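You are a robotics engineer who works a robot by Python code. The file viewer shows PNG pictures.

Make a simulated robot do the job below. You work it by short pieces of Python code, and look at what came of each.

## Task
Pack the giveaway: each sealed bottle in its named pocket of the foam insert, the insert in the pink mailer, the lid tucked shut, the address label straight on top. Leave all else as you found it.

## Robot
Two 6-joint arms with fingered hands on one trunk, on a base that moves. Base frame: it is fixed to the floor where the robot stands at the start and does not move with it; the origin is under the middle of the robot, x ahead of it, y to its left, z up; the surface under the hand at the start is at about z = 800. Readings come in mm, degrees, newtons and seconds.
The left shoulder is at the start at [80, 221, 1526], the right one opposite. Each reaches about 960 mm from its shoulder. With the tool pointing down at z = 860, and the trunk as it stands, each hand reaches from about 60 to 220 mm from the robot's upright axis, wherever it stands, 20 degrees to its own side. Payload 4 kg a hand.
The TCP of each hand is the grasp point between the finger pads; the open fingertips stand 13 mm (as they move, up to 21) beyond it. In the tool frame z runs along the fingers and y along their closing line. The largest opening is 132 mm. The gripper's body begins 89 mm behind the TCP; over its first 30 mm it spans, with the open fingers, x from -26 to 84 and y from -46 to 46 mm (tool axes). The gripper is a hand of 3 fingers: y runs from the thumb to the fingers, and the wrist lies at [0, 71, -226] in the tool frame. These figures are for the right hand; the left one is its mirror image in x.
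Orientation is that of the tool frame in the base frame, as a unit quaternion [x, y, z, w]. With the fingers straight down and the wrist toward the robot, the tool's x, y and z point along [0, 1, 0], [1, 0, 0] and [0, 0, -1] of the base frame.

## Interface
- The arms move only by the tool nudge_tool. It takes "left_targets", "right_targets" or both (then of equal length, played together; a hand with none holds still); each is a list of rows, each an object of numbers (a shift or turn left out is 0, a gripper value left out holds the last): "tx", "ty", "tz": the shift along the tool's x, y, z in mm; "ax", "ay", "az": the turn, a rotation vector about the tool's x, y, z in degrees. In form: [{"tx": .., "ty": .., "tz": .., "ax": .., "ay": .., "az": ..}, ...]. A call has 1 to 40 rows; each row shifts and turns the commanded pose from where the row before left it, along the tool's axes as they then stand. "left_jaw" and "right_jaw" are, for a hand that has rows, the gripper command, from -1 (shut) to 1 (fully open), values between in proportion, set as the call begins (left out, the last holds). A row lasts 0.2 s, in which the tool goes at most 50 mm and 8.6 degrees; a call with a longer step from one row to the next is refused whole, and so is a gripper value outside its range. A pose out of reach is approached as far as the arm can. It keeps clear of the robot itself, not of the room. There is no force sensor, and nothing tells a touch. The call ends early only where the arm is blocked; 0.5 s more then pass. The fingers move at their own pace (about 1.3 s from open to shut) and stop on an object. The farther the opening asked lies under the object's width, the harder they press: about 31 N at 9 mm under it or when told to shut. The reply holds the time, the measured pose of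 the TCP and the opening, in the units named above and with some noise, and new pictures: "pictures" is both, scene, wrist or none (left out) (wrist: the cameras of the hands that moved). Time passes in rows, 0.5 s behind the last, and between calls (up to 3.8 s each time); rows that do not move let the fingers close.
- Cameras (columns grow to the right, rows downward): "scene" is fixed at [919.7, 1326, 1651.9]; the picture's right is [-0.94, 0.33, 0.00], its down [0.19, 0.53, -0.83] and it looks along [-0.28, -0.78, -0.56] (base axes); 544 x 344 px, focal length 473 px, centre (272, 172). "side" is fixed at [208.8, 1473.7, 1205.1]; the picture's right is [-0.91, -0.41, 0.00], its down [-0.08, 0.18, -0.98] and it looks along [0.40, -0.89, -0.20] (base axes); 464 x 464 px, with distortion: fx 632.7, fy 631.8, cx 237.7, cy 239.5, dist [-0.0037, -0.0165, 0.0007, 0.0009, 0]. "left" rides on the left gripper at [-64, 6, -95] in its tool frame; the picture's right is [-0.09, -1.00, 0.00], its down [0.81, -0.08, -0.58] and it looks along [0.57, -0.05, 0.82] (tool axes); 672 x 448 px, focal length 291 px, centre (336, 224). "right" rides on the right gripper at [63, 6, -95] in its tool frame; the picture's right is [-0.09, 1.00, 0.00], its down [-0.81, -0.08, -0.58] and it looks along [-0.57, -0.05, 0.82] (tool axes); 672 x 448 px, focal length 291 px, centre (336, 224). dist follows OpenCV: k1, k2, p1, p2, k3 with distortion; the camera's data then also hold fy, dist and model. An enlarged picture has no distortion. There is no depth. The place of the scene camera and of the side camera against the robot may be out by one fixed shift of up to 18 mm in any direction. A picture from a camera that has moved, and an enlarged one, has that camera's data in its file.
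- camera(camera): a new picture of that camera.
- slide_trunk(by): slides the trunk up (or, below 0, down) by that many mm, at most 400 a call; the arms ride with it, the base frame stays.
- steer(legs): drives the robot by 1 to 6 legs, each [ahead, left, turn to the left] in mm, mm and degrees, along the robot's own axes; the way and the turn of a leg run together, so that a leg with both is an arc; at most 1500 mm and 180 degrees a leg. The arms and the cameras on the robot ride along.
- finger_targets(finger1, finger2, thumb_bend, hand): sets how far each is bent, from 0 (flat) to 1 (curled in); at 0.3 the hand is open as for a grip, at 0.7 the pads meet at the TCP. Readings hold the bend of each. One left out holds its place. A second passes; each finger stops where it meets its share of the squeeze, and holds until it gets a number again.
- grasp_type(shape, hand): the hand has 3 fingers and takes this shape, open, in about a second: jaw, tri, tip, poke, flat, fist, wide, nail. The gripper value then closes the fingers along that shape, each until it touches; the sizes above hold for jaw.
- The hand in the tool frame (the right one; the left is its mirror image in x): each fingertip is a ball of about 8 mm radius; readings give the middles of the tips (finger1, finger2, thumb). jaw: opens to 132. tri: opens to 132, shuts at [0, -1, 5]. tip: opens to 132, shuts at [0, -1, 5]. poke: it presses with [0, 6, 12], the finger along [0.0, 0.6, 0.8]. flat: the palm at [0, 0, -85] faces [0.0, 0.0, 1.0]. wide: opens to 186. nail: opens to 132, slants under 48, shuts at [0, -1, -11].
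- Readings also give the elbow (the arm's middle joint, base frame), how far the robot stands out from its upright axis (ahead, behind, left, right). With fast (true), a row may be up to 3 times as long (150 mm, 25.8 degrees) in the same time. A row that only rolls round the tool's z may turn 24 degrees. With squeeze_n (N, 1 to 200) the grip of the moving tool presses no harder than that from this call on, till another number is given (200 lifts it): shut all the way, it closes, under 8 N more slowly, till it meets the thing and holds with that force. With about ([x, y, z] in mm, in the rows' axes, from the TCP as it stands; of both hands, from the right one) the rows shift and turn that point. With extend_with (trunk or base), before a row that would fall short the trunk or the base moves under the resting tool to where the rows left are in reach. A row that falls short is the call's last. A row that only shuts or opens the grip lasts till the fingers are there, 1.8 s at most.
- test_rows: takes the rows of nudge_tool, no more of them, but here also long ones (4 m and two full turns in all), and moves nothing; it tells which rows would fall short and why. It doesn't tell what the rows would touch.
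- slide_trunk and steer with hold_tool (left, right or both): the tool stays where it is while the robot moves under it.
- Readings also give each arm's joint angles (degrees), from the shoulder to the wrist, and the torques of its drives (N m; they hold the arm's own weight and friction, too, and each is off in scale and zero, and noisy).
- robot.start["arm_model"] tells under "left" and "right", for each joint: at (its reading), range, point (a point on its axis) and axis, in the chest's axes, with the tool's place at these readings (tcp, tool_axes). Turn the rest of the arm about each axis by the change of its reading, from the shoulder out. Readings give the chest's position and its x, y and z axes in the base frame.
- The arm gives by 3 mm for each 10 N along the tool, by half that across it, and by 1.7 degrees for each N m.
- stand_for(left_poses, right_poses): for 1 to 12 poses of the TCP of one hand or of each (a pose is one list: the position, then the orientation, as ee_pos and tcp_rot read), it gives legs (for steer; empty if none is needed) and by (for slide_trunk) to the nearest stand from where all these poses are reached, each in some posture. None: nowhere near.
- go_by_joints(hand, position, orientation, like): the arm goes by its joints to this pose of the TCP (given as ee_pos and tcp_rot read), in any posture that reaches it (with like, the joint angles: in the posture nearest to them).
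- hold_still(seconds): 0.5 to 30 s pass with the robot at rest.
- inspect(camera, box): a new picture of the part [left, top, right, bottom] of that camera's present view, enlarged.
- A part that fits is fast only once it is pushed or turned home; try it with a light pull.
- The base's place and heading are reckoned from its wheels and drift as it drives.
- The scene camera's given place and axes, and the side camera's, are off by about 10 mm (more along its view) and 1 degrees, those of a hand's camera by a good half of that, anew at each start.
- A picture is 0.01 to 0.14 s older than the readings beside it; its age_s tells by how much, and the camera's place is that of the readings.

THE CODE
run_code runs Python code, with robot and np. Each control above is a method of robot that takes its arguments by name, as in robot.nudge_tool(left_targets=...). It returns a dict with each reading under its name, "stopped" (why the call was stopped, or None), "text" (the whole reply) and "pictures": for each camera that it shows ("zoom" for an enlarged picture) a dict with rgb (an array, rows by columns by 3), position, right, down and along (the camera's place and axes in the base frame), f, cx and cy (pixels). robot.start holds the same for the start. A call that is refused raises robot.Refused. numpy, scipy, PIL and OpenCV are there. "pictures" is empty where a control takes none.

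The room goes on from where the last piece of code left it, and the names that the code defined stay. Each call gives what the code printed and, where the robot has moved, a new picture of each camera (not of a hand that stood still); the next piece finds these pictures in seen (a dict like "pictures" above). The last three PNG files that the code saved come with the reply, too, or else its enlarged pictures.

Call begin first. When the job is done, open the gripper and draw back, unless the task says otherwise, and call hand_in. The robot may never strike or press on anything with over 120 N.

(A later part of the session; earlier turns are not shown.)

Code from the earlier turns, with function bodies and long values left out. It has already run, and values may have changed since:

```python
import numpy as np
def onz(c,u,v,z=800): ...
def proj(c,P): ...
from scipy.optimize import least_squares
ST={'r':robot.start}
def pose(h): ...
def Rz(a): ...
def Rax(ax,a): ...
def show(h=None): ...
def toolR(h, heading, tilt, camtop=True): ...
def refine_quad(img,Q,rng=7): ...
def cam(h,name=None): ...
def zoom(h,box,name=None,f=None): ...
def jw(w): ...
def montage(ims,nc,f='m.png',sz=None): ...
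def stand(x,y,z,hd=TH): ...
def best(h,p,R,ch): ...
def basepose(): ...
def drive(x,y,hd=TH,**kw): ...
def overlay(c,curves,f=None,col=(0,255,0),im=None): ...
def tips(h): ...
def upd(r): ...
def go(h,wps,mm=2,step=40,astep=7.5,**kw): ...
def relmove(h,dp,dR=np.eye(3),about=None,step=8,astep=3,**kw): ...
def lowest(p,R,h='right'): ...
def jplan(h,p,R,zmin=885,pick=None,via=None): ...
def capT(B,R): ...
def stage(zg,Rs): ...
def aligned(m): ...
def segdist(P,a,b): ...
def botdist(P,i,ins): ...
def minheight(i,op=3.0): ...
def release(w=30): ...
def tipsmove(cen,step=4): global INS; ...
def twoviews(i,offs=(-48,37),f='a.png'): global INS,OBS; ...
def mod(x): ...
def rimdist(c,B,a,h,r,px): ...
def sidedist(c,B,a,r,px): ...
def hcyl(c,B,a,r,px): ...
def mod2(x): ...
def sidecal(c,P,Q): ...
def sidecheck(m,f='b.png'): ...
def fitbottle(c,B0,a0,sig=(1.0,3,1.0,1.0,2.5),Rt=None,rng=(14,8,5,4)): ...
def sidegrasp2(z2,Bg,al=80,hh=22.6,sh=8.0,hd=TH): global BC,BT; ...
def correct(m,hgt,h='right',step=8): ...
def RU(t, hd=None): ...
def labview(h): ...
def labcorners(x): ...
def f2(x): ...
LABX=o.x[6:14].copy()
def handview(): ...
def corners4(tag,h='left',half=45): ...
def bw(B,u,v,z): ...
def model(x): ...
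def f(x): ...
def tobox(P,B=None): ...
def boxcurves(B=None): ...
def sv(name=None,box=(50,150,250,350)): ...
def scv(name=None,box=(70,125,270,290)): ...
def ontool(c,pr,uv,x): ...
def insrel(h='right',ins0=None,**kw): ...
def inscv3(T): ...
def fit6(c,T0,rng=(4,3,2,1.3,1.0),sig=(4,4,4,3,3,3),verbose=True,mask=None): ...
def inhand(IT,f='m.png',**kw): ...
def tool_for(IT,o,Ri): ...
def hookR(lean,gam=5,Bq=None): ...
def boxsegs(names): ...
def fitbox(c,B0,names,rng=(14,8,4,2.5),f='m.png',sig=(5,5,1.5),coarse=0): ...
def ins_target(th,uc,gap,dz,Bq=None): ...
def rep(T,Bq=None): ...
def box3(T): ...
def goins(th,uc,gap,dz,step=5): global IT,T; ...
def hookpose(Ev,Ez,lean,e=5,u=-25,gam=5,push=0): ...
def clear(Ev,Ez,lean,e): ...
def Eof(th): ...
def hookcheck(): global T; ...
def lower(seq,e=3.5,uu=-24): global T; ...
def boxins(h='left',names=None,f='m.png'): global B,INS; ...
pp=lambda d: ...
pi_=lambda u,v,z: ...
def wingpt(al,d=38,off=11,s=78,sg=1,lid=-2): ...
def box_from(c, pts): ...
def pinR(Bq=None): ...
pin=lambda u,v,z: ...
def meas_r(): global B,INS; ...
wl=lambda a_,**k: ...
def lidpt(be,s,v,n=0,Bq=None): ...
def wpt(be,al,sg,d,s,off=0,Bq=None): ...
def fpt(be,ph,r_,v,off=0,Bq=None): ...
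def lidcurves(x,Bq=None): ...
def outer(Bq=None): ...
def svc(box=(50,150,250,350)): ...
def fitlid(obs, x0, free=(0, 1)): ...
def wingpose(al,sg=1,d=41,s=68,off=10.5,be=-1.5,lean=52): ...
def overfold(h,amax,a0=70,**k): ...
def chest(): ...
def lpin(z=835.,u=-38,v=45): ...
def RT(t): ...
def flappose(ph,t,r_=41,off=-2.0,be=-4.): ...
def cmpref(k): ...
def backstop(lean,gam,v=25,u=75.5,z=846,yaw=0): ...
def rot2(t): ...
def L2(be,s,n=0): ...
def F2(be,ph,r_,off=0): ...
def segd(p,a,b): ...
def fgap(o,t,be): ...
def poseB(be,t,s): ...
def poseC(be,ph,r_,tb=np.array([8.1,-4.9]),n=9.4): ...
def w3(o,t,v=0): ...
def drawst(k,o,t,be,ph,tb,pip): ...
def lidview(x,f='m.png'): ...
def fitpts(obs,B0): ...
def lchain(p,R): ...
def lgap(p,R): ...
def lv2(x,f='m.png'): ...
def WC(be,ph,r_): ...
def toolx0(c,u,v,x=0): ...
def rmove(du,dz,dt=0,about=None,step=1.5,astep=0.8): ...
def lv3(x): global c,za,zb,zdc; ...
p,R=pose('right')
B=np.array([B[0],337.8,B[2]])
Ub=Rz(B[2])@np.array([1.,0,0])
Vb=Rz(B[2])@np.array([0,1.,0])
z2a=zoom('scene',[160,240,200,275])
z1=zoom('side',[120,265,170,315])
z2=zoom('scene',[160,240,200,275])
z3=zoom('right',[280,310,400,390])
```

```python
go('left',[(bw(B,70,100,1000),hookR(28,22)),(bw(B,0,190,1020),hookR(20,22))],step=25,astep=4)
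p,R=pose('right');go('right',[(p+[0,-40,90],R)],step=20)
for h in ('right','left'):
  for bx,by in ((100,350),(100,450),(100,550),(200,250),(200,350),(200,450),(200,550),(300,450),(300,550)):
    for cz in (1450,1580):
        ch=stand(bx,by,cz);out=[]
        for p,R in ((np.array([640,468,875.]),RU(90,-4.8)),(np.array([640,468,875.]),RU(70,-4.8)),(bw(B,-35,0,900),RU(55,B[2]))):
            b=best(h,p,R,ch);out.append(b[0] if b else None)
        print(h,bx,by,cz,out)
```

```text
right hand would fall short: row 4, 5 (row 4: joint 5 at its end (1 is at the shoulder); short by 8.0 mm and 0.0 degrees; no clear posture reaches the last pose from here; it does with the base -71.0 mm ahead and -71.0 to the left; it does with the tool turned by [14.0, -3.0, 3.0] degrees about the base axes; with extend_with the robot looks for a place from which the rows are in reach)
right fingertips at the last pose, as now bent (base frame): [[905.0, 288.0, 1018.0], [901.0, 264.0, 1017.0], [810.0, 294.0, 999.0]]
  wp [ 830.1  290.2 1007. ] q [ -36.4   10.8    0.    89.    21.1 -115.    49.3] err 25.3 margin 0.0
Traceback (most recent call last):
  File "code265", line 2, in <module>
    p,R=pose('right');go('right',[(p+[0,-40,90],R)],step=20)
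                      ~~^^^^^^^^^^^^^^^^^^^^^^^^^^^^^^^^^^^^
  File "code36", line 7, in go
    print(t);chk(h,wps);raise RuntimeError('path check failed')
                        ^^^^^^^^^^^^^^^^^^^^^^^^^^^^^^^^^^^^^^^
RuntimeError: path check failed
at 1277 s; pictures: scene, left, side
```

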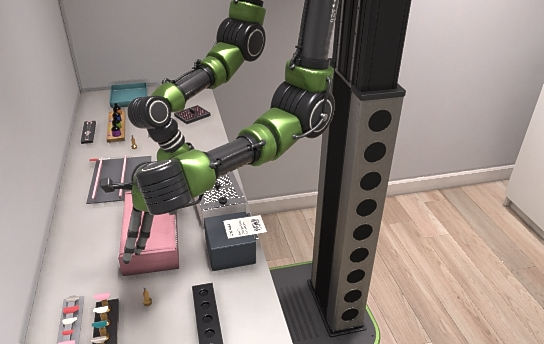

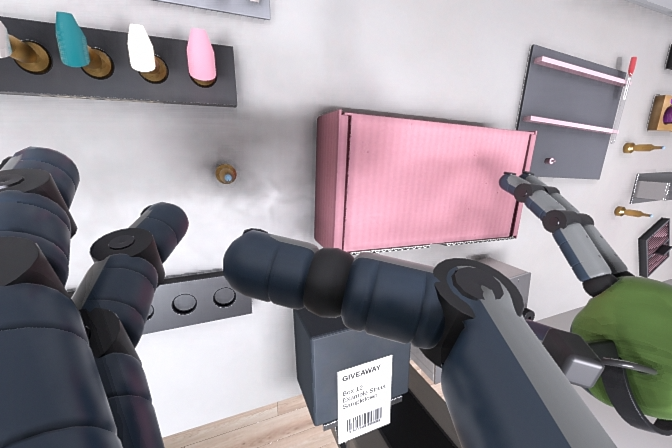

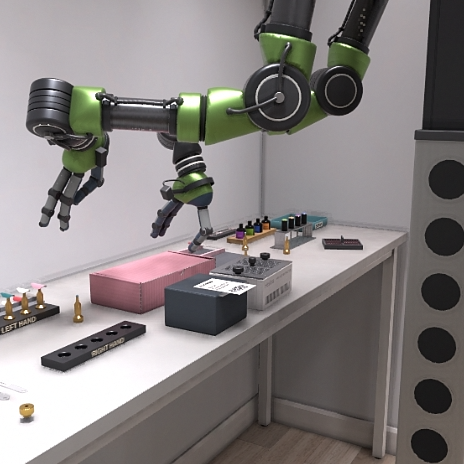

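```python
p,R=pose('right');go('right',[(p+[0,-10,30],RT(22)),(p+[0,-40,90],RT(35))],step=20,astep=4)
for h in ('right','left'):
  for bx,by in ((100,350),(100,450),(100,550),(200,250),(200,350),(200,450),(200,550),(300,450),(300,550)):
    for cz in (1450,1580):
        ch=stand(bx,by,cz);out=[]
        for p,R in ((np.array([640,468,875.]),RU(90,-4.8)),(np.array([640,468,875.]),RU(70,-4.8)),(bw(B,-35,0,900),RU(55,B[2]))):
            b=best(h,p,R,ch);out.append(b[0] if b else None)
        print(h,bx,by,cz,out)
z=zoom('left',[300,330,440,448])
```

```text
right 100 350 1450 [(47, [-60, 15, 0, 54, -54, -54, 87]), (47, [-56, 14, 0, 69, -26, -68, 62]), (29, [-29, 44, 0, 31, -10, -64, 39])]
right 100 350 1580 [None, None, None]
right 100 450 1450 [(56, [-51, 2, 0, 72, -51, -50, 76]), (48, [-47, 2, 0, 84, -23, -67, 52]), (44, [-20, 34, 0, 50, -7, -71, 28])]
right 100 450 1580 [None, (46, [-47, 12, 0, 48, -32, -43, 67]), None]
right 100 550 1450 [(58, [-38, -8, 0, 83, -45, -41, 64]), (52, [-34, -7, 0, 94, -18, -63, 38]), (43, [-10, 30, 0, 57, -4, -72, 17])]
right 100 550 1580 [(35, [-38, 8, 0, 37, 93, 28, -68]), (60, [-34, 1, 0, 62, -25, -40, 49]), None]
right 200 250 1450 [(30, [-77, 26, 0, 38, 124, 63, -77]), (34, [-73, 21, 0, 59, -30, -73, 79]), (40, [-43, 34, 0, 51, -12, -75, 51])]
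right 200 250 1580 [None, None, None]
right 200 350 1450 [(35, [-72, 6, 0, 67, 127, 65, -88]), (40, [-67, 5, 0, 81, -28, -75, 71]), (35, [-34, 22, 0, 69, -10, -80, 41])]
right 200 350 1580 [None, (40, [-67, 15, 0, 43, -36, -52, 87]), (21, [-34, 35, 0, 23, -13, -48, 47])]
right 200 450 1450 [(42, [-65, -8, 0, 82, -52, -61, 86]), (43, [-59, -8, 0, 95, -26, -72, 63]), (34, [-23, 15, 0, 79, -7, -81, 29])]
right 200 450 1580 [(35, [-65, 8, 0, 37, 108, 46, -62]), (48, [-59, 0, 0, 64, -33, -52, 76]), (44, [-23, 22, 0, 46, -9, -56, 33])]
right 200 550 1450 [(46, [-52, -20, 0, 92, -52, -49, 78]), (43, [-45, -19, 0, 104, -23, -65, 50]), (34, [-12, 12, 0, 83, -5, -81, 17])]
right 200 550 1580 [(52, [-52, -6, 0, 54, 105, 38, -70]), (54, [-45, -12, 0, 75, -30, -45, 62]), (52, [-11, 17, 0, 54, -5, -57, 20])]
right 300 450 1450 [(24, [-83, -13, 0, 87, 128, 74, -82]), (31, [-76, -15, 0, 102, -29, -79, 79]), (29, [-28, 1, 0, 97, -8, -86, 33])]
right 300 450 1580 [(23, [-84, 1, 0, 46, 118, 60, -58]), (31, [-76, -8, 0, 72, -34, -60, 91]), (52, [-28, 4, 0, 71, -9, -63, 37])]
right 300 550 1450 [(30, [-77, -27, 0, 97, 126, 67, -83]), (36, [-65, -29, 0, 111, -28, -71, 71]), (31, [-13, -3, 0, 102, -5, -84, 19])]
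right 300 550 1580 [(30, [-77, -14, 0, 61, 115, 55, -60]), (42, [-65, -21, 0, 82, -34, -53, 84]), (53, [-13, 0, 0, 76, -6, -62, 21])]
left 100 350 1450 [(47, [-14, -19, 0, 92, -26, -26, 34]), (44, [-12, -17, 0, 103, -7, -57, 15]), (42, [-15, 28, 0, 60, -2, -73, 10])]
left 100 350 1580 [(51, [-14, -6, 0, 53, 83, 11, -74]), (56, [-12, -10, 0, 73, -11, -35, 20]), None]
left 100 450 1450 [(54, [-34, -12, 0, 86, -44, -39, 61]), (50, [-30, -10, 0, 97, -17, -62, 35]), (41, [-24, 38, 0, 43, -5, -67, 20])]
left 100 450 1580 [(42, [-34, 3, 0, 44, 95, 26, -71]), (63, [-30, -3, 0, 66, -23, -40, 46]), None]
left 100 550 1450 [(60, [-47, -1, 0, 75, -50, -48, 73]), (49, [-43, 0, 0, 87, -22, -66, 49]), None]
left 100 550 1580 [None, (50, [-43, 9, 0, 52, -30, -43, 62]), None]
left 200 250 1450 [(32, [17, -34, 0, 100, 37, -21, -46]), (32, [13, -34, 0, 113, 8, -51, -16]), (33, [-7, 7, 0, 90, 0, -82, 1])]
left 200 250 1580 [(45, [17, -21, 0, 65, 109, -13, -120]), (41, [13, -25, 0, 84, 12, -31, -21]), (56, [-7, 11, 0, 63, 0, -59, 1])]
left 200 350 1450 [(34, [-29, -32, 0, 99, -47, -30, 63]), (35, [-22, -31, 0, 112, -14, -54, 28]), (34, [-19, 12, 0, 84, -3, -81, 14])]
left 200 350 1580 [(48, [-29, -18, 0, 63, 89, 22, -69]), (44, [-22, -22, 0, 83, -20, -34, 37]), (52, [-19, 17, 0, 54, -4, -57, 15])]
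left 200 450 1450 [(44, [-52, -22, 0, 93, -52, -50, 80]), (41, [-44, -21, 0, 106, -23, -64, 51]), (36, [-30, 20, 0, 72, -6, -79, 24])]
left 200 450 1580 [(54, [-52, -8, 0, 56, 105, 39, -69]), (52, [-45, -14, 0, 77, -30, -45, 63]), (32, [-30, 30, 0, 34, -8, -50, 28])]
left 200 550 1450 [(45, [-62, -9, 0, 83, -52, -59, 85]), (44, [-56, -9, 0, 96, -26, -71, 62]), (43, [-38, 32, 0, 53, -8, -72, 34])]
left 200 550 1580 [(36, [-62, 7, 0, 38, 107, 45, -63]), (51, [-56, -1, 0, 65, -32, -51, 75]), None]
left 300 450 1450 [(27, [-80, -26, 0, 96, 127, 70, -80]), (36, [-69, -29, 0, 111, -29, -73, 76]), (31, [-37, 7, 0, 90, -8, -84, 31])]
left 300 450 1580 [(27, [-80, -13, 0, 60, 117, 58, -58]), (38, [-69, -20, 0, 82, -34, -55, 88]), (54, [-37, 11, 0, 62, -9, -61, 35])]
left 300 550 1450 [(25, [-82, -12, 0, 86, 128, 74, -82]), (33, [-74, -14, 0, 101, -29, -79, 78]), (34, [-46, 19, 0, 74, -9, -81, 40])]
left 300 550 1580 [(25, [-82, 2, 0, 45, 118, 59, -57]), (33, [-74, -7, 0, 70, -34, -60, 91]), (35, [-46, 28, 0, 37, -12, -54, 46])]
at 1279 s; pictures: scene, right, side, 2211_zoom.png
```

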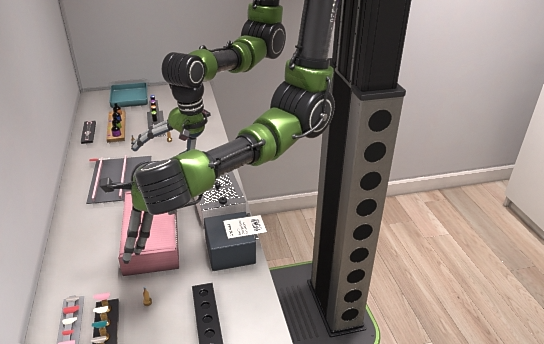

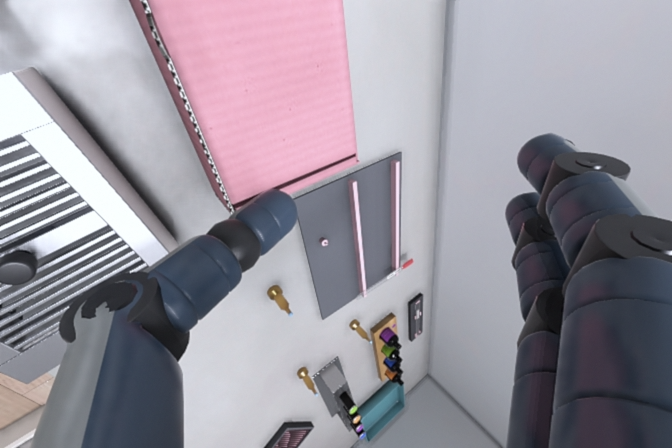

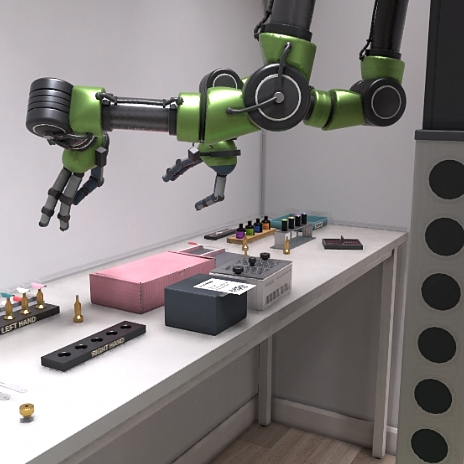

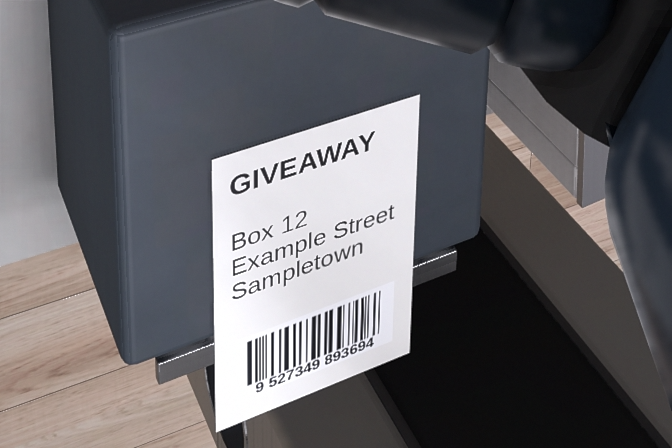

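```python
def hookRr(lean,gam,Bq=None):
    Bq=B if Bq is None else Bq
    return Rz(Bq[2])@Rax([1,0,0],lean)@Rax([0,1,0],-gam)@toolR('right',0,0)
for bx,by,cz in ((200,400,1470),(240,380,1470),(240,420,1470),(270,380,1480),(270,350,1480),(240,350,1450),(240,380,1520)):
    ch=stand(bx,by,cz);print(bx,by,cz)
    for h,p,R in (('left',np.array([640,468,875.]),RU(90,-4.8)),('left',np.array([590,472,875.]),RU(90,-4.8)),('left',bw(B,-35,0,900),RU(62,B[2])),('right',bw(B,42,0,873)-hookRr(25,20)@[12,45,9],hookRr(25,20)),('right',bw(B,42,0,873)-hookRr(25,30)@[12,45,9],hookRr(25,30)),('right',bw(B,-42,25,873)-hookRr(25,20)@[12,45,9],hookRr(25,20))):
        print('   ',h,best(h,p,R,ch)[:2])
show()
```

```text
200 400 1470
    left [(40, [-43, -26, 0, 92, -55, -40, 79]), (39, [-43, -26, 0, 92, 125, 40, -101])]
    left [(36, [-57, -30, 0, 94, 122, 50, -89]), (36, [-57, -30, 0, 94, -58, -50, 91])]
    left [(47, [-26, 13, 0, 76, -8, -68, 21])]
    right [(38, [-12, 35, 0, 40, 73, -53, 68]), (38, [-12, 35, 0, 40, -107, 53, -112])]
    right [(46, [-14, 28, 0, 48, 76, -45, 61]), (46, [-14, 28, 0, 48, -104, 45, -119])]
    right [(63, [-17, 19, 0, 65, 66, -52, 82]), (50, [-17, 19, 0, 65, -114, 52, -98])]
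240 380 1470
    left [(35, [-50, -31, 0, 95, 122, 44, -93]), (35, [-50, -31, 0, 95, -58, -44, 87])]
    left [(32, [-72, -34, 0, 96, 122, 59, -78]), (32, [-72, -34, 0, 96, -58, -59, 102])]
    left [(45, [-26, 5, 0, 85, -8, -70, 22])]
    right [(53, [-14, 26, 0, 55, 69, -53, 76]), (53, [-14, 26, 0, 55, -111, 53, -104])]
    right [(58, [-17, 20, 0, 60, 71, -44, 69]), (55, [-17, 20, 0, 60, -109, 44, -111])]
    right [(65, [-21, 13, 0, 74, 63, -50, 87]), (47, [-21, 13, 0, 74, -117, 50, -93])]
240 420 1470
    left [(39, [-58, -27, 0, 93, 123, 51, -90]), (39, [-58, -27, 0, 93, -57, -51, 90])]
    left [(32, [-75, -29, 0, 94, 124, 64, -78]), (32, [-75, -29, 0, 94, -56, -64, 102])]
    left [(45, [-31, 9, 0, 81, -9, -70, 26])]
    right [(55, [-10, 25, 0, 57, 69, -57, 75]), (53, [-10, 25, 0, 57, -111, 57, -105])]
    right [(60, [-12, 19, 0, 62, 72, -48, 67]), (56, [-12, 19, 0, 62, -108, 48, -113])]
    right [(61, [-16, 11, 0, 76, 64, -54, 84]), (48, [-16, 11, 0, 76, -116, 54, -96])]
270 380 1480
    left [(34, [-62, -32, 0, 93, 120, 52, -82]), (34, [-62, -32, 0, 93, -60, -52, 98])]
    left [(19, [-88, -34, 0, 94, 126, 70, -67]), (19, [-88, -34, 0, 94, -54, -70, 113])]
    left [(45, [-28, 2, 0, 88, -9, -70, 24])]
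    right [(60, [-15, 20, 0, 62, 68, -53, 78]), (52, [-15, 20, 0, 62, -112, 53, -102])]
    right [(64, [-17, 15, 0, 66, 71, -43, 70]), (55, [-17, 15, 0, 66, -109, 43, -110])]
    right [(66, [-22, 8, 0, 78, 63, -49, 87]), (47, [-22, 8, 0, 78, -117, 49, -93])]
270 350 1480
    left [(31, [-55, -35, 0, 95, 118, 45, -84]), (31, [-55, -35, 0, 95, -62, -45, 96])]
    left [(18, [-89, -37, 0, 95, 126, 70, -64]), (18, [-89, -37, 0, 95, -54, -70, 116])]
    left [(46, [-25, -1, 0, 91, -7, -69, 20])]
    right [(58, [-18, 21, 0, 60, 68, -50, 79]), (52, [-18, 21, 0, 60, -112, 50, -101])]
    right [(62, [-21, 17, 0, 64, 71, -40, 71]), (55, [-21, 17, 0, 64, -109, 40, -109])]
    right [(70, [-26, 10, 0, 76, 62, -45, 89]), (46, [-26, 10, 0, 76, -118, 45, -91])]
240 350 1450
    left [(30, [-41, -36, 0, 101, 124, 37, -101]), (30, [-41, -36, 0, 101, -56, -38, 79])]
    left [(26, [-66, -40, 0, 102, 122, 56, -81]), (26, [-66, -40, 0, 102, -58, -56, 99])]
    left [(41, [-22, 3, 0, 92, -6, -74, 17])]
    right [(56, [-17, 26, 0, 58, 66, -51, 82]), (50, [-17, 26, 0, 58, -114, 51, -98])]
    right [(61, [-20, 21, 0, 63, 67, -42, 75]), (51, [-20, 21, 0, 63, -113, 42, -105])]
    right [(67, [-24, 14, 0, 76, 59, -48, 92]), (43, [-24, 14, 0, 76, -121, 48, -88])]
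240 380 1520
    left [(40, [-50, -26, 0, 82, 114, 40, -82]), (40, [-50, -26, 0, 82, -66, -40, 98])]
    left [(35, [-72, -29, 0, 84, 118, 56, -70]), (35, [-72, -29, 0, 84, -62, -56, 110])]
    left [(53, [-26, 7, 0, 75, -8, -62, 23])]
    right [(36, [-14, 31, 0, 38, 78, -49, 61]), (36, [-14, 31, 0, 38, -102, 49, -119])]
    right [(43, [-17, 25, 0, 45, 84, -41, 52]), (43, [-17, 25, 0, 45, -96, 41, -128])]
    right [(60, [-21, 15, 0, 62, 71, -46, 75]), (55, [-21, 15, 0, 62, -109, 46, -105])]
left [ 927.1  523.9 1018.6] z [0.312, -0.387, -0.868] y [0.178, 0.921, -0.346] w 55.9 q [32.4, 2.8, 0.0, 90.4, 63.4, -108.1, 61.0]
right [ 831.8  289.4 1006.6] z [0.561, -0.103, -0.821] y [0.807, -0.154, 0.57] w 81.6 q [-45.5, 0.0, 0.0, 100.4, 4.3, -103.5, 51.3]
at 1279 s; pictures: none, as the robot has not moved
```

```python
print([lowest(*pose(h),h).round() for h in ('left','right')])
drive(230,390,-5.7)
upd(robot.hold_still(seconds=1));show();print(chest())
wr=jplan('right',np.array([760,190,1090.]),hookRr(25,30),zmin=980,pick=lambda q:q[4]>0)
print([np.round(w[0]).tolist() for w in wr])
```

```text
[array([911., 552., 985.]), array([806., 266., 976.])]
base [230.4, 381.6, -5.7]
left [ 752.5  625.  1019.7] z [0.311, -0.387, -0.868] y [0.179, 0.921, -0.346] w 55.9 q [32.4, 2.8, 0.0, 90.5, 63.4, -108.2, 61.1]
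right [ 653.2  391.6 1004.6] z [0.559, -0.105, -0.822] y [0.807, -0.156, 0.569] w 81.6 q [-45.6, 0.0, 0.0, 100.4, 4.2, -103.5, 51.4]
(array([ 235.5,  389.5, 1583.4]), array([[ 1. ,  0.1,  0. ],
       [-0.1,  1. ,  0. ],
       [-0. , -0. ,  1. ]]))
plan 12 [  9.5  -5.4   0.  106.7  66.5 -75.8  79.1] 0.3 12.3 x range 661.0 760.0 y 190.0 379.0
[[661.0, 379.0, 1012.0], [671.0, 366.0, 1013.0], [681.0, 353.0, 1013.0], [691.0, 340.0, 1012.0], [701.0, 326.0, 1015.0], [711.0, 311.0, 1021.0], [720.0, 295.0, 1029.0], [730.0, 277.0, 1038.0], [739.0, 258.0, 1049.0], [747.0, 237.0, 1062.0], [754.0, 214.0, 1075.0], [760.0, 190.0, 1090.0]]
at 1283 s; pictures: scene, right, left, side
```

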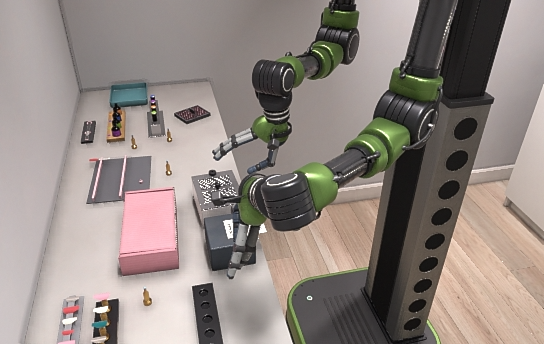

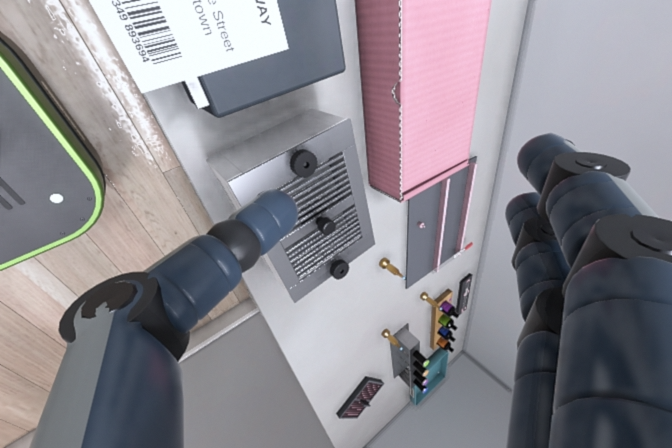

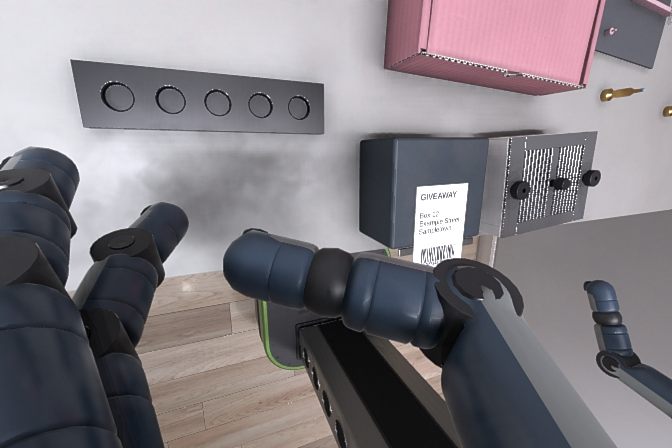

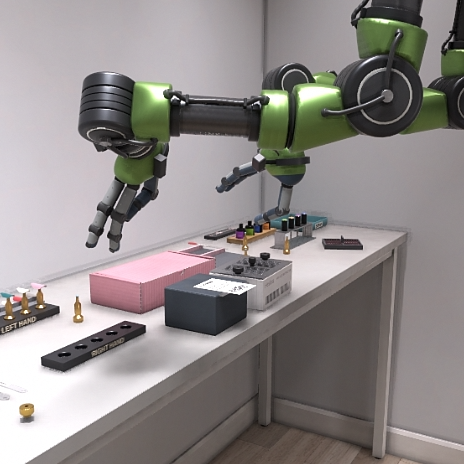

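```python
LV=[cam('right'),zoom('left',[380,160,530,260])]
p,R=pose('right');go('right',[(p+[-10,35,10],R)],step=20);upd(robot.hold_still(seconds=0.7));LV.append(cam('right'))
wr=jplan('right',np.array([760,190,1100.]),hookRr(25,30),zmin=985,pick=lambda q:q[4]>0)
go('right',wr,step=35,astep=7)
upd(robot.grasp_type(shape='jaw',hand='left'))
wl=jplan('left',np.array([545,490,1010.]),RU(85,-4.8),zmin=930,pick=lambda q:q[4]<0)
print([np.round(w[0]).tolist() for w in wl]);print([np.round(lowest(*w,'left')).tolist() for w in wl])
montage([overlay(c,[np.r_[labcorners(LABX),labcorners(LABX)[:1]]]) for c in LV],2,'m.png')
```

```text
plan 12 [  9.4  -5.3   0.  108.3  66.  -76.3  80.8] 0.3 11.7 x range 654.0 760.0 y 190.0 409.0
plan 22 [-88.2 -39.6   0.  106.2 -47.5 -73.2 106.6] 0.0 7.7 x range 533.0 732.0 y 490.0 594.0
[[732.0, 594.0, 999.0], [712.0, 570.0, 978.0], [690.0, 550.0, 959.0], [667.0, 535.0, 948.0], [644.0, 524.0, 944.0], [622.0, 518.0, 947.0], [602.0, 515.0, 951.0], [584.0, 515.0, 955.0], [568.0, 518.0, 958.0], [555.0, 522.0, 961.0], [545.0, 527.0, 964.0], [539.0, 532.0, 966.0], [535.0, 537.0, 967.0], [533.0, 541.0, 969.0], [534.0, 543.0, 970.0], [536.0, 543.0, 973.0], [539.0, 540.0, 979.0], [543.0, 535.0, 984.0], [545.0, 527.0, 989.0], [547.0, 517.0, 994.0], [547.0, 504.0, 997.0], [545.0, 490.0, 1010.0]]
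[[715.0, 626.0, 969.0], [695.0, 605.0, 952.0], [674.0, 588.0, 937.0], [652.0, 575.0, 930.0], [631.0, 567.0, 930.0], [633.0, 475.0, 930.0], [610.0, 474.0, 930.0], [590.0, 476.0, 930.0], [572.0, 480.0, 930.0], [558.0, 487.0, 930.0], [548.0, 495.0, 930.0], [541.0, 502.0, 930.0], [537.0, 510.0, 930.0], [536.0, 515.0, 930.0], [538.0, 518.0, 930.0], [480.0, 484.0, 930.0], [482.0, 487.0, 930.0], [485.0, 489.0, 930.0], [488.0, 487.0, 930.0], [490.0, 483.0, 930.0], [492.0, 476.0, 930.0], [491.0, 466.0, 939.0]]
at 1291 s; pictures: scene, right, left, side, m.png
```

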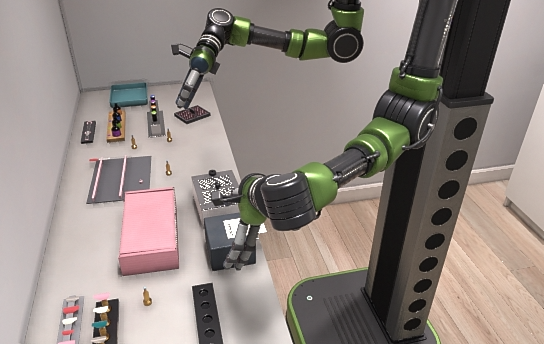

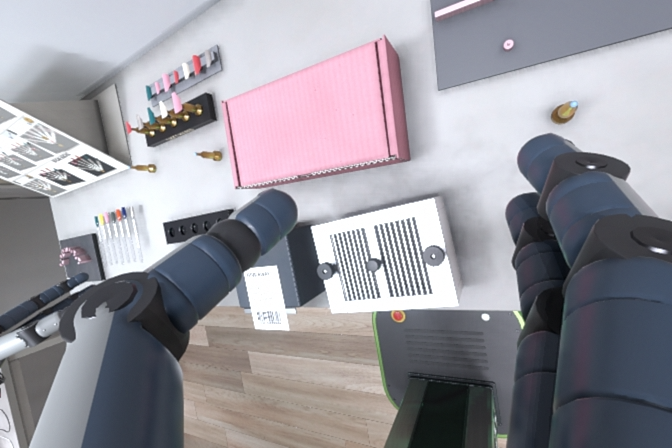

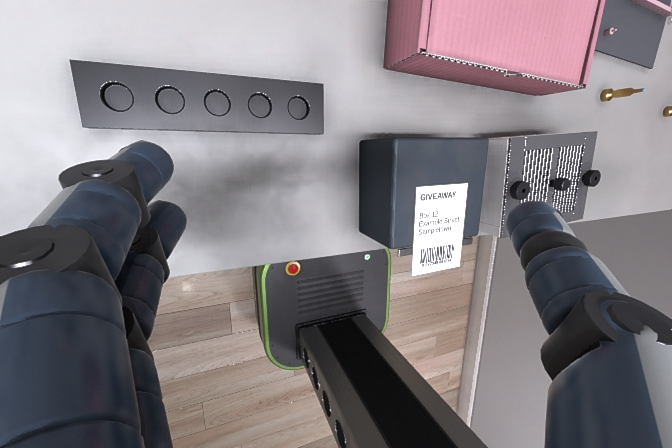

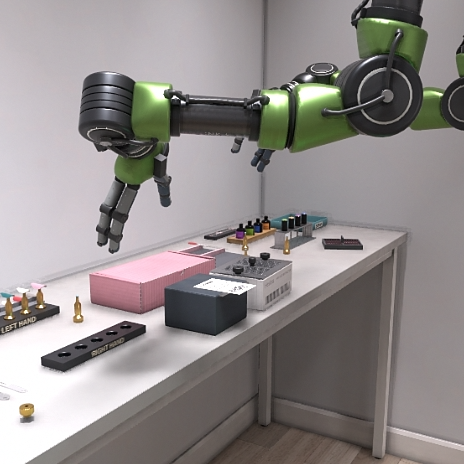

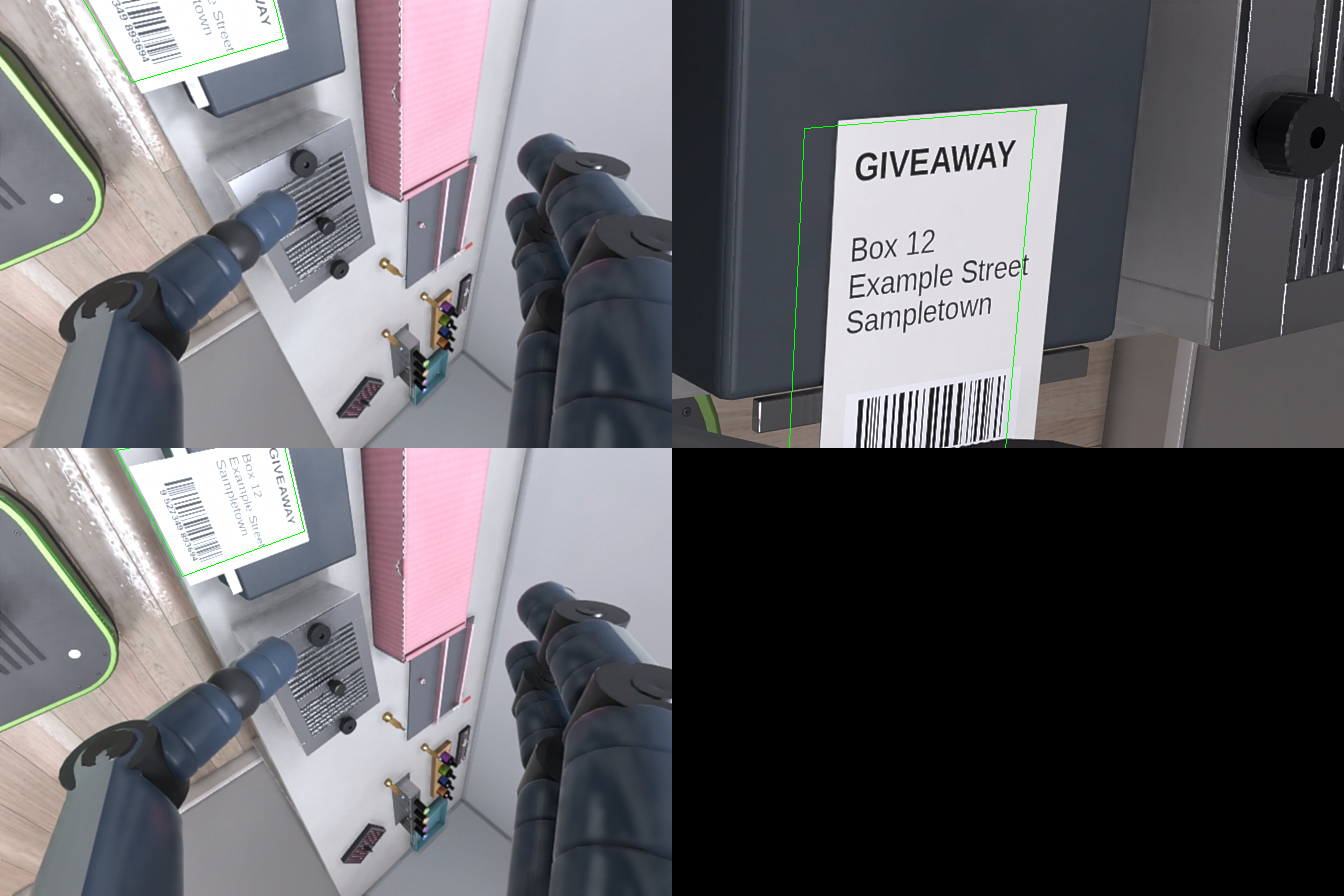

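```python
zl=zoom('left',[365,175,530,285]);zr_=zoom('right',[210,255,330,335]);zb_=zoom('right',[190,30,445,200])
montage([overlay(zl,[]),overlay(zr_,[]),overlay(zb_,outer())],2,'m.png')
```

```text
at 1291 s; pictures: m.png
```

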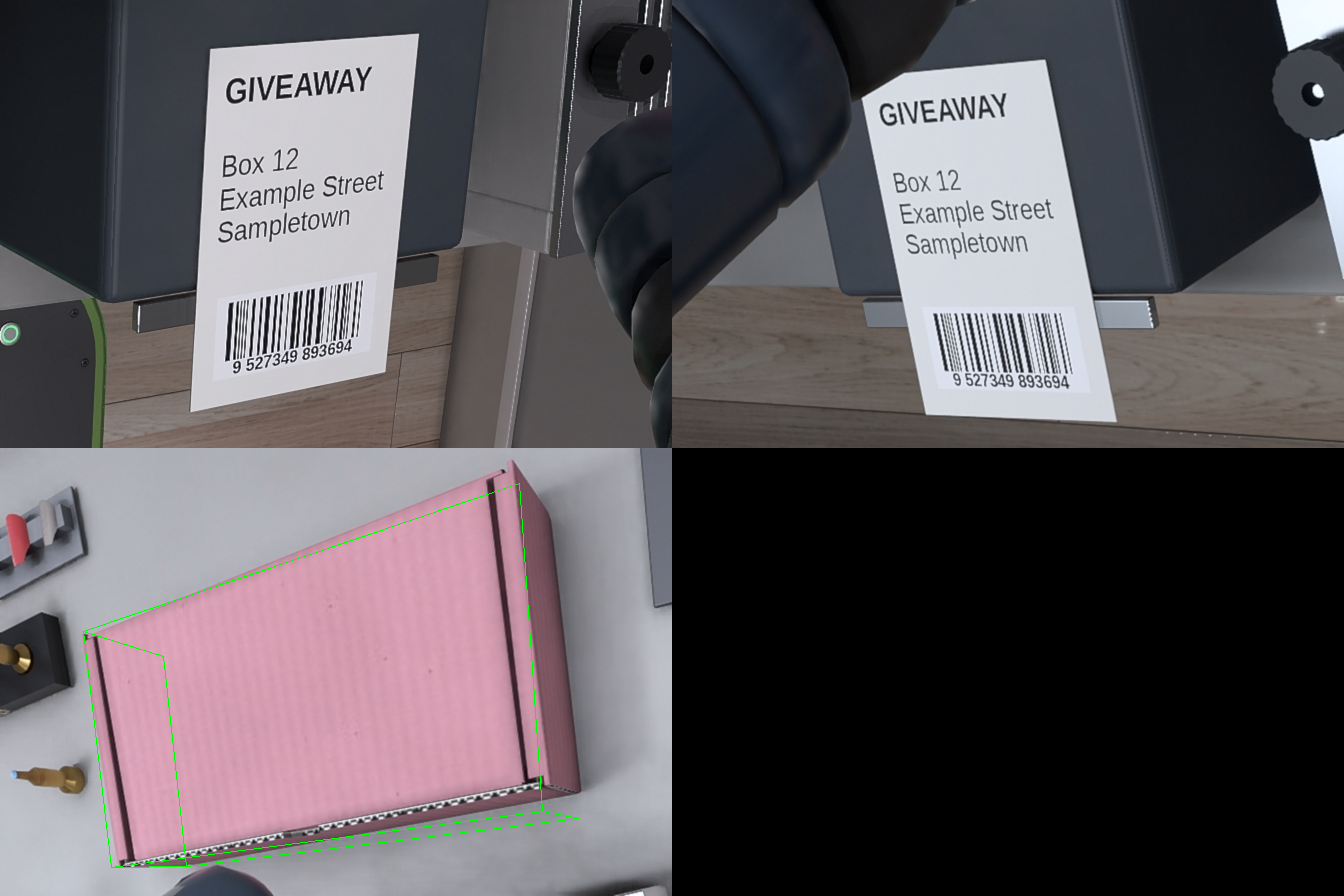

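```python
Ql=refine_quad(zl['rgb'],[(210,49),(419,34),(385,372),(190,412)],4)
Qr=refine_quad(zr_['rgb'],[(183,75),(374,60),(445,421),(254,414)],4)
print(Ql.round(1).tolist(),Qr.round(1).tolist())
def fitlab(obs,x0,free=(0,1,2,3,4,5)):
    def f(y):
        x=np.array(x0,float);x[list(free)]=y;C=labcorners(x);out=[]
        for c,Q in obs:
            for P,q in zip(C,Q):
                if q is None:continue
                s=c['f']/((P-c['position'])@c['along']);out+=list((proj(c,P)-np.array(q))/s)
        return out
    o=least_squares(f,np.array(x0,float)[list(free)]);x=np.array(x0,float);x[list(free)]=o.x;print(x.round(2).tolist(),np.round(o.fun,1));return x
LABX=fitlab([(zl,Ql),(zr_,[None,Qr[1],Qr[2],Qr[3]]),(LV[2],[None,(309,93),(192,134),(136,15)])],LABX)
print(fitlab([(zl,Ql)],LABX,(0,1,2,3)),fitlab([(zr_,[None,Qr[1],Qr[2],Qr[3]])],LABX,(0,1,2,3)))
print('bar',onz(zl,139,331,873).round(1),onz(zl,437,276,873).round(1),'printer front',onz(zl,115,301,870).round(1),onz(zl,455,247,870).round(1))
print(labcorners(LABX).round(1))
B=fitpts([(zb_,'BL',(84,186)),(zb_,'BR',(513,12)),(zb_,'FR',(546,336)),(zb_,'FL',(115,418)),(zb_,'FRb',(580,344)),(zb_,'BRb',(551,72))],B)
```

```text
[[209.6, 48.4], [418.6, 33.0], [384.9, 371.6], [189.7, 411.8]] [[185.0, 76.9], [373.1, 59.0], [444.4, 421.8], [253.4, 414.3]]
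[677.66, 458.46, 876.36, -5.32, 93.37, 65.74, -0.13, 0.11] [ 0.2 -1.4 -0.6 -1.1 -0.8 -3.  -0.2 -3.2 -0.6  2.5 -1.1  1.4 -1.2  1.2 -0.1  0.3 -0.3  1.9 -2.3  1.4]
[677.4, 462.3, 881.28, -5.13, 93.37, 65.74, -0.13, 0.11] [-0.   0.1  0.2  0.1  0.1 -0.2 -0.3  0. ]
[679.79, 454.75, 878.4, -4.89, 93.37, 65.74, -0.13, 0.11] [ 0.   0.1  0.2 -0.2 -0.2  0.1]
[677.4 462.3 881.3  -5.1  93.4  65.7  -0.1   0.1] [679.8 454.8 878.4  -4.9  93.4  65.7  -0.1   0.1]
bar [655.6 507.8 873. ] [647.5 407.2 873. ] printer front [664.  512.7 870. ] [653.3 397.5 870. ]
[[727.2 486.9 876.5]
 [721.1 421.4 876.4]
 [628.1 430.1 876.2]
 [634.2 495.5 876.3]]
[897.4 336.8  -8.7] [-2.4 -1.  -0.9 -0.7  0.5  0.5  0.2  0.7  1.   1.7  0.5 -1. ]
at 1291 s; pictures: none, as the robot has not moved
```

```python
wl=jplan('left',np.array([565,475,1000.]),RU(80,-5.2),zmin=935,pick=lambda q:q[4]<0)
go('left',wl,step=35,astep=7,jaw=jw(50))
r=upd(robot.slide_trunk(by=-105));upd(robot.hold_still(seconds=1));show();print(chest()[0],ST['r']['left_fingertips'])
```

```text
plan 18 [-71.9 -38.    0.  107.4 -43.3 -63.1  90.8] 0.0 8.1 x range 565.0 732.0 y 475.0 595.0
left [565.2 473.8 894.7] z [0.981, -0.091, -0.174] y [0.173, -0.016, 0.985] w 48.5 q [-73.8, -37.9, 0.0, 107.3, -43.5, -64.4, 92.1]
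right [760.4 190.9 995.2] z [0.56, 0.264, -0.785] y [-0.175, -0.889, -0.423] w 81.6 q [9.4, -5.8, 0.0, 109.0, 66.1, -76.4, 80.8]
[ 235.7  386.8 1480.1] [[-12.6, 32.8, 4.6], [11.4, 32.7, 5.8], [-0.5, -34.1, 4.0]]
at 1301 s; pictures: scene, right, left, side
```

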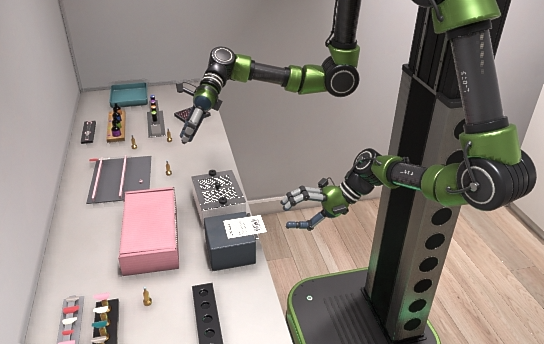

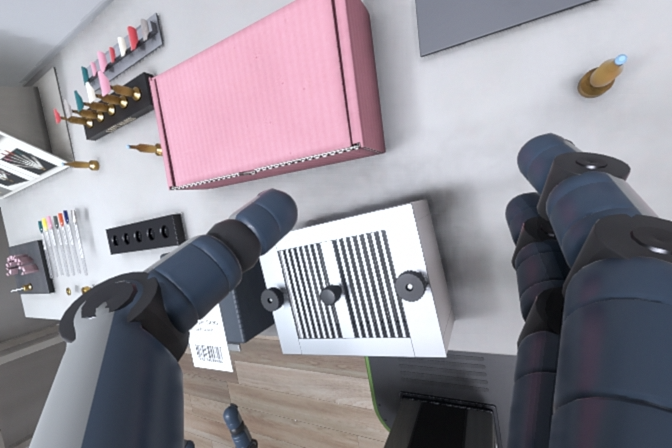

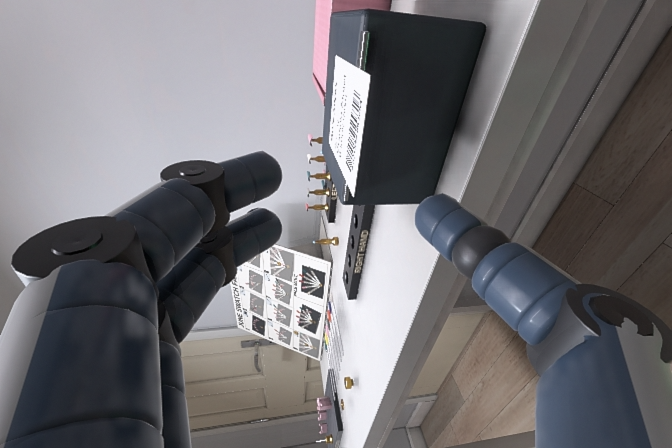

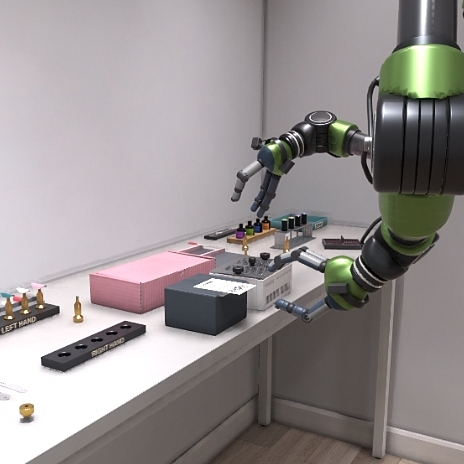

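```python
go('left',[(np.array([585,466,905.]),RU(88,-5.2))],step=12,astep=3);upd(robot.hold_still(seconds=0.8))
a1=zoom('left',[260,40,530,220])
go('left',[(np.array([585,466,858.]),RU(89,-5.2))],step=12,astep=3);upd(robot.hold_still(seconds=0.8))
a2=zoom('left',[180,40,450,220])
LCv=lambda x:[np.r_[labcorners(x),labcorners(x)[:1]]]
montage([overlay(a1,[]),overlay(a2,[]),overlay(a1,LCv(LABX)),overlay(a2,LCv(LABX))],2,'m.png')
```

```text
at 1305 s; pictures: scene, left, side, m.png
```

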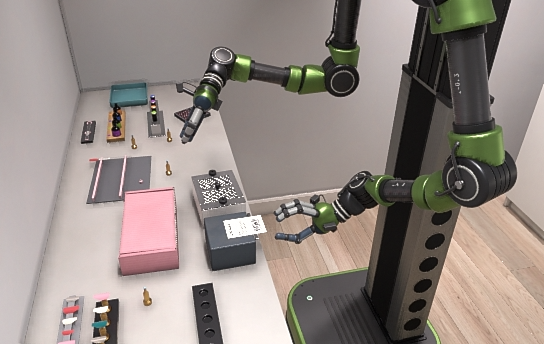

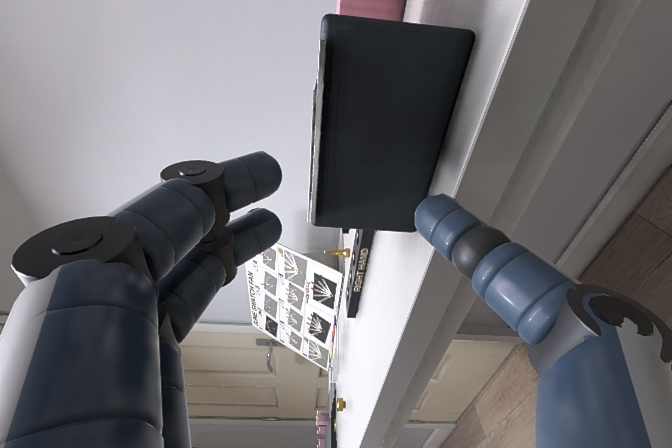

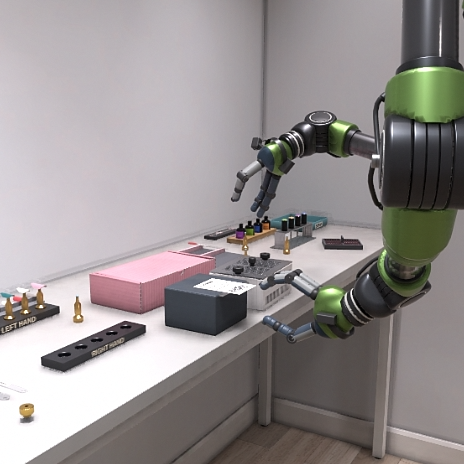

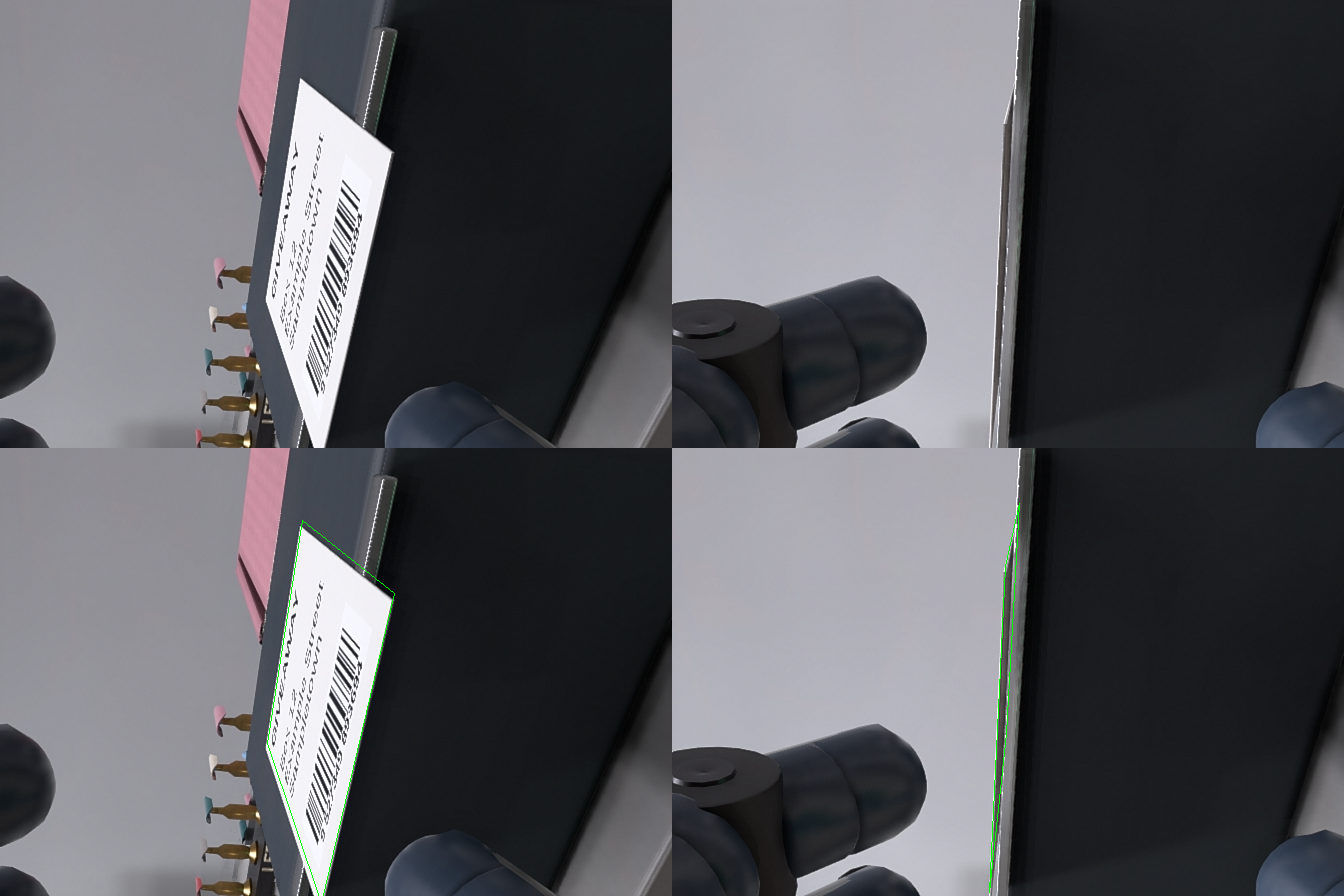

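```python
LABX=fitlab([(a1,[(266,301),(300,79),(393,152),None]),(a2,[None,None,(331,123),None]),(zl,Ql)],LABX,(0,1,2,3,4,5))
LX2=fitlab([(a1,[(266,301),(300,79),(393,152),None]),(a2,[None,None,(331,123),None])],np.r_[LABX[:3],-5.2,94,66,0,0],(0,1,2))
C=labcorners(LX2);E=(C[2]+C[3])/2;Ul=Rz(-5.2)@np.array([1.,0,0]);print(E)
RP=RU(89.5,-5.2);pP=E+Ul*4.5
go('left',[(pP-Ul*30,RP)],step=10,astep=3,jaw=jw(22));upd(robot.hold_still(seconds=1))
go('left',[(pP-Ul*12,RP)],step=5,astep=3);upd(robot.hold_still(seconds=0.8));show('left');print(tips('left').round(1))
a3=zoom('left',[220,110,460,270]);s3=zoom('side',[215,255,295,335]);s4=zoom('scene',[215,195,315,258])
montage([overlay(a3,LCv(LX2)),overlay(s3,[]),overlay(s4,[])],2,'m.png')
```

```text
[675.67, 459.31, 877.26, -4.87, 95.07, 65.8, -0.13, 0.11] [-0.4 -0.4 -0.1 -0.5  0.1 -0.3 -0.7 -0.1 -0.2  0.3 -0.7 -0.  -0.6 -0.2 -0.1  0.2]
[676.94, 459.77, 876.72, -5.2, 94.0, 66.0, 0.0, 0.0] [ 0.1 -0.3  0.4 -0.3 -0.2  0.2 -0.3  0.5]
[630.1 464.  876.7]
left [623.7 465.8 879. ] z [0.996, -0.084, -0.008] y [0.008, -0.002, 1.0] w 20.8 q [-55.5, -30.7, 0.0, 94.1, -58.3, -48.4, 91.5]
[[627.8 453.1 897.9]
 [629.9 477.3 898.1]
 [627.1 465.2 858.3]]
at 1310 s; pictures: scene, left, side, m.png
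```

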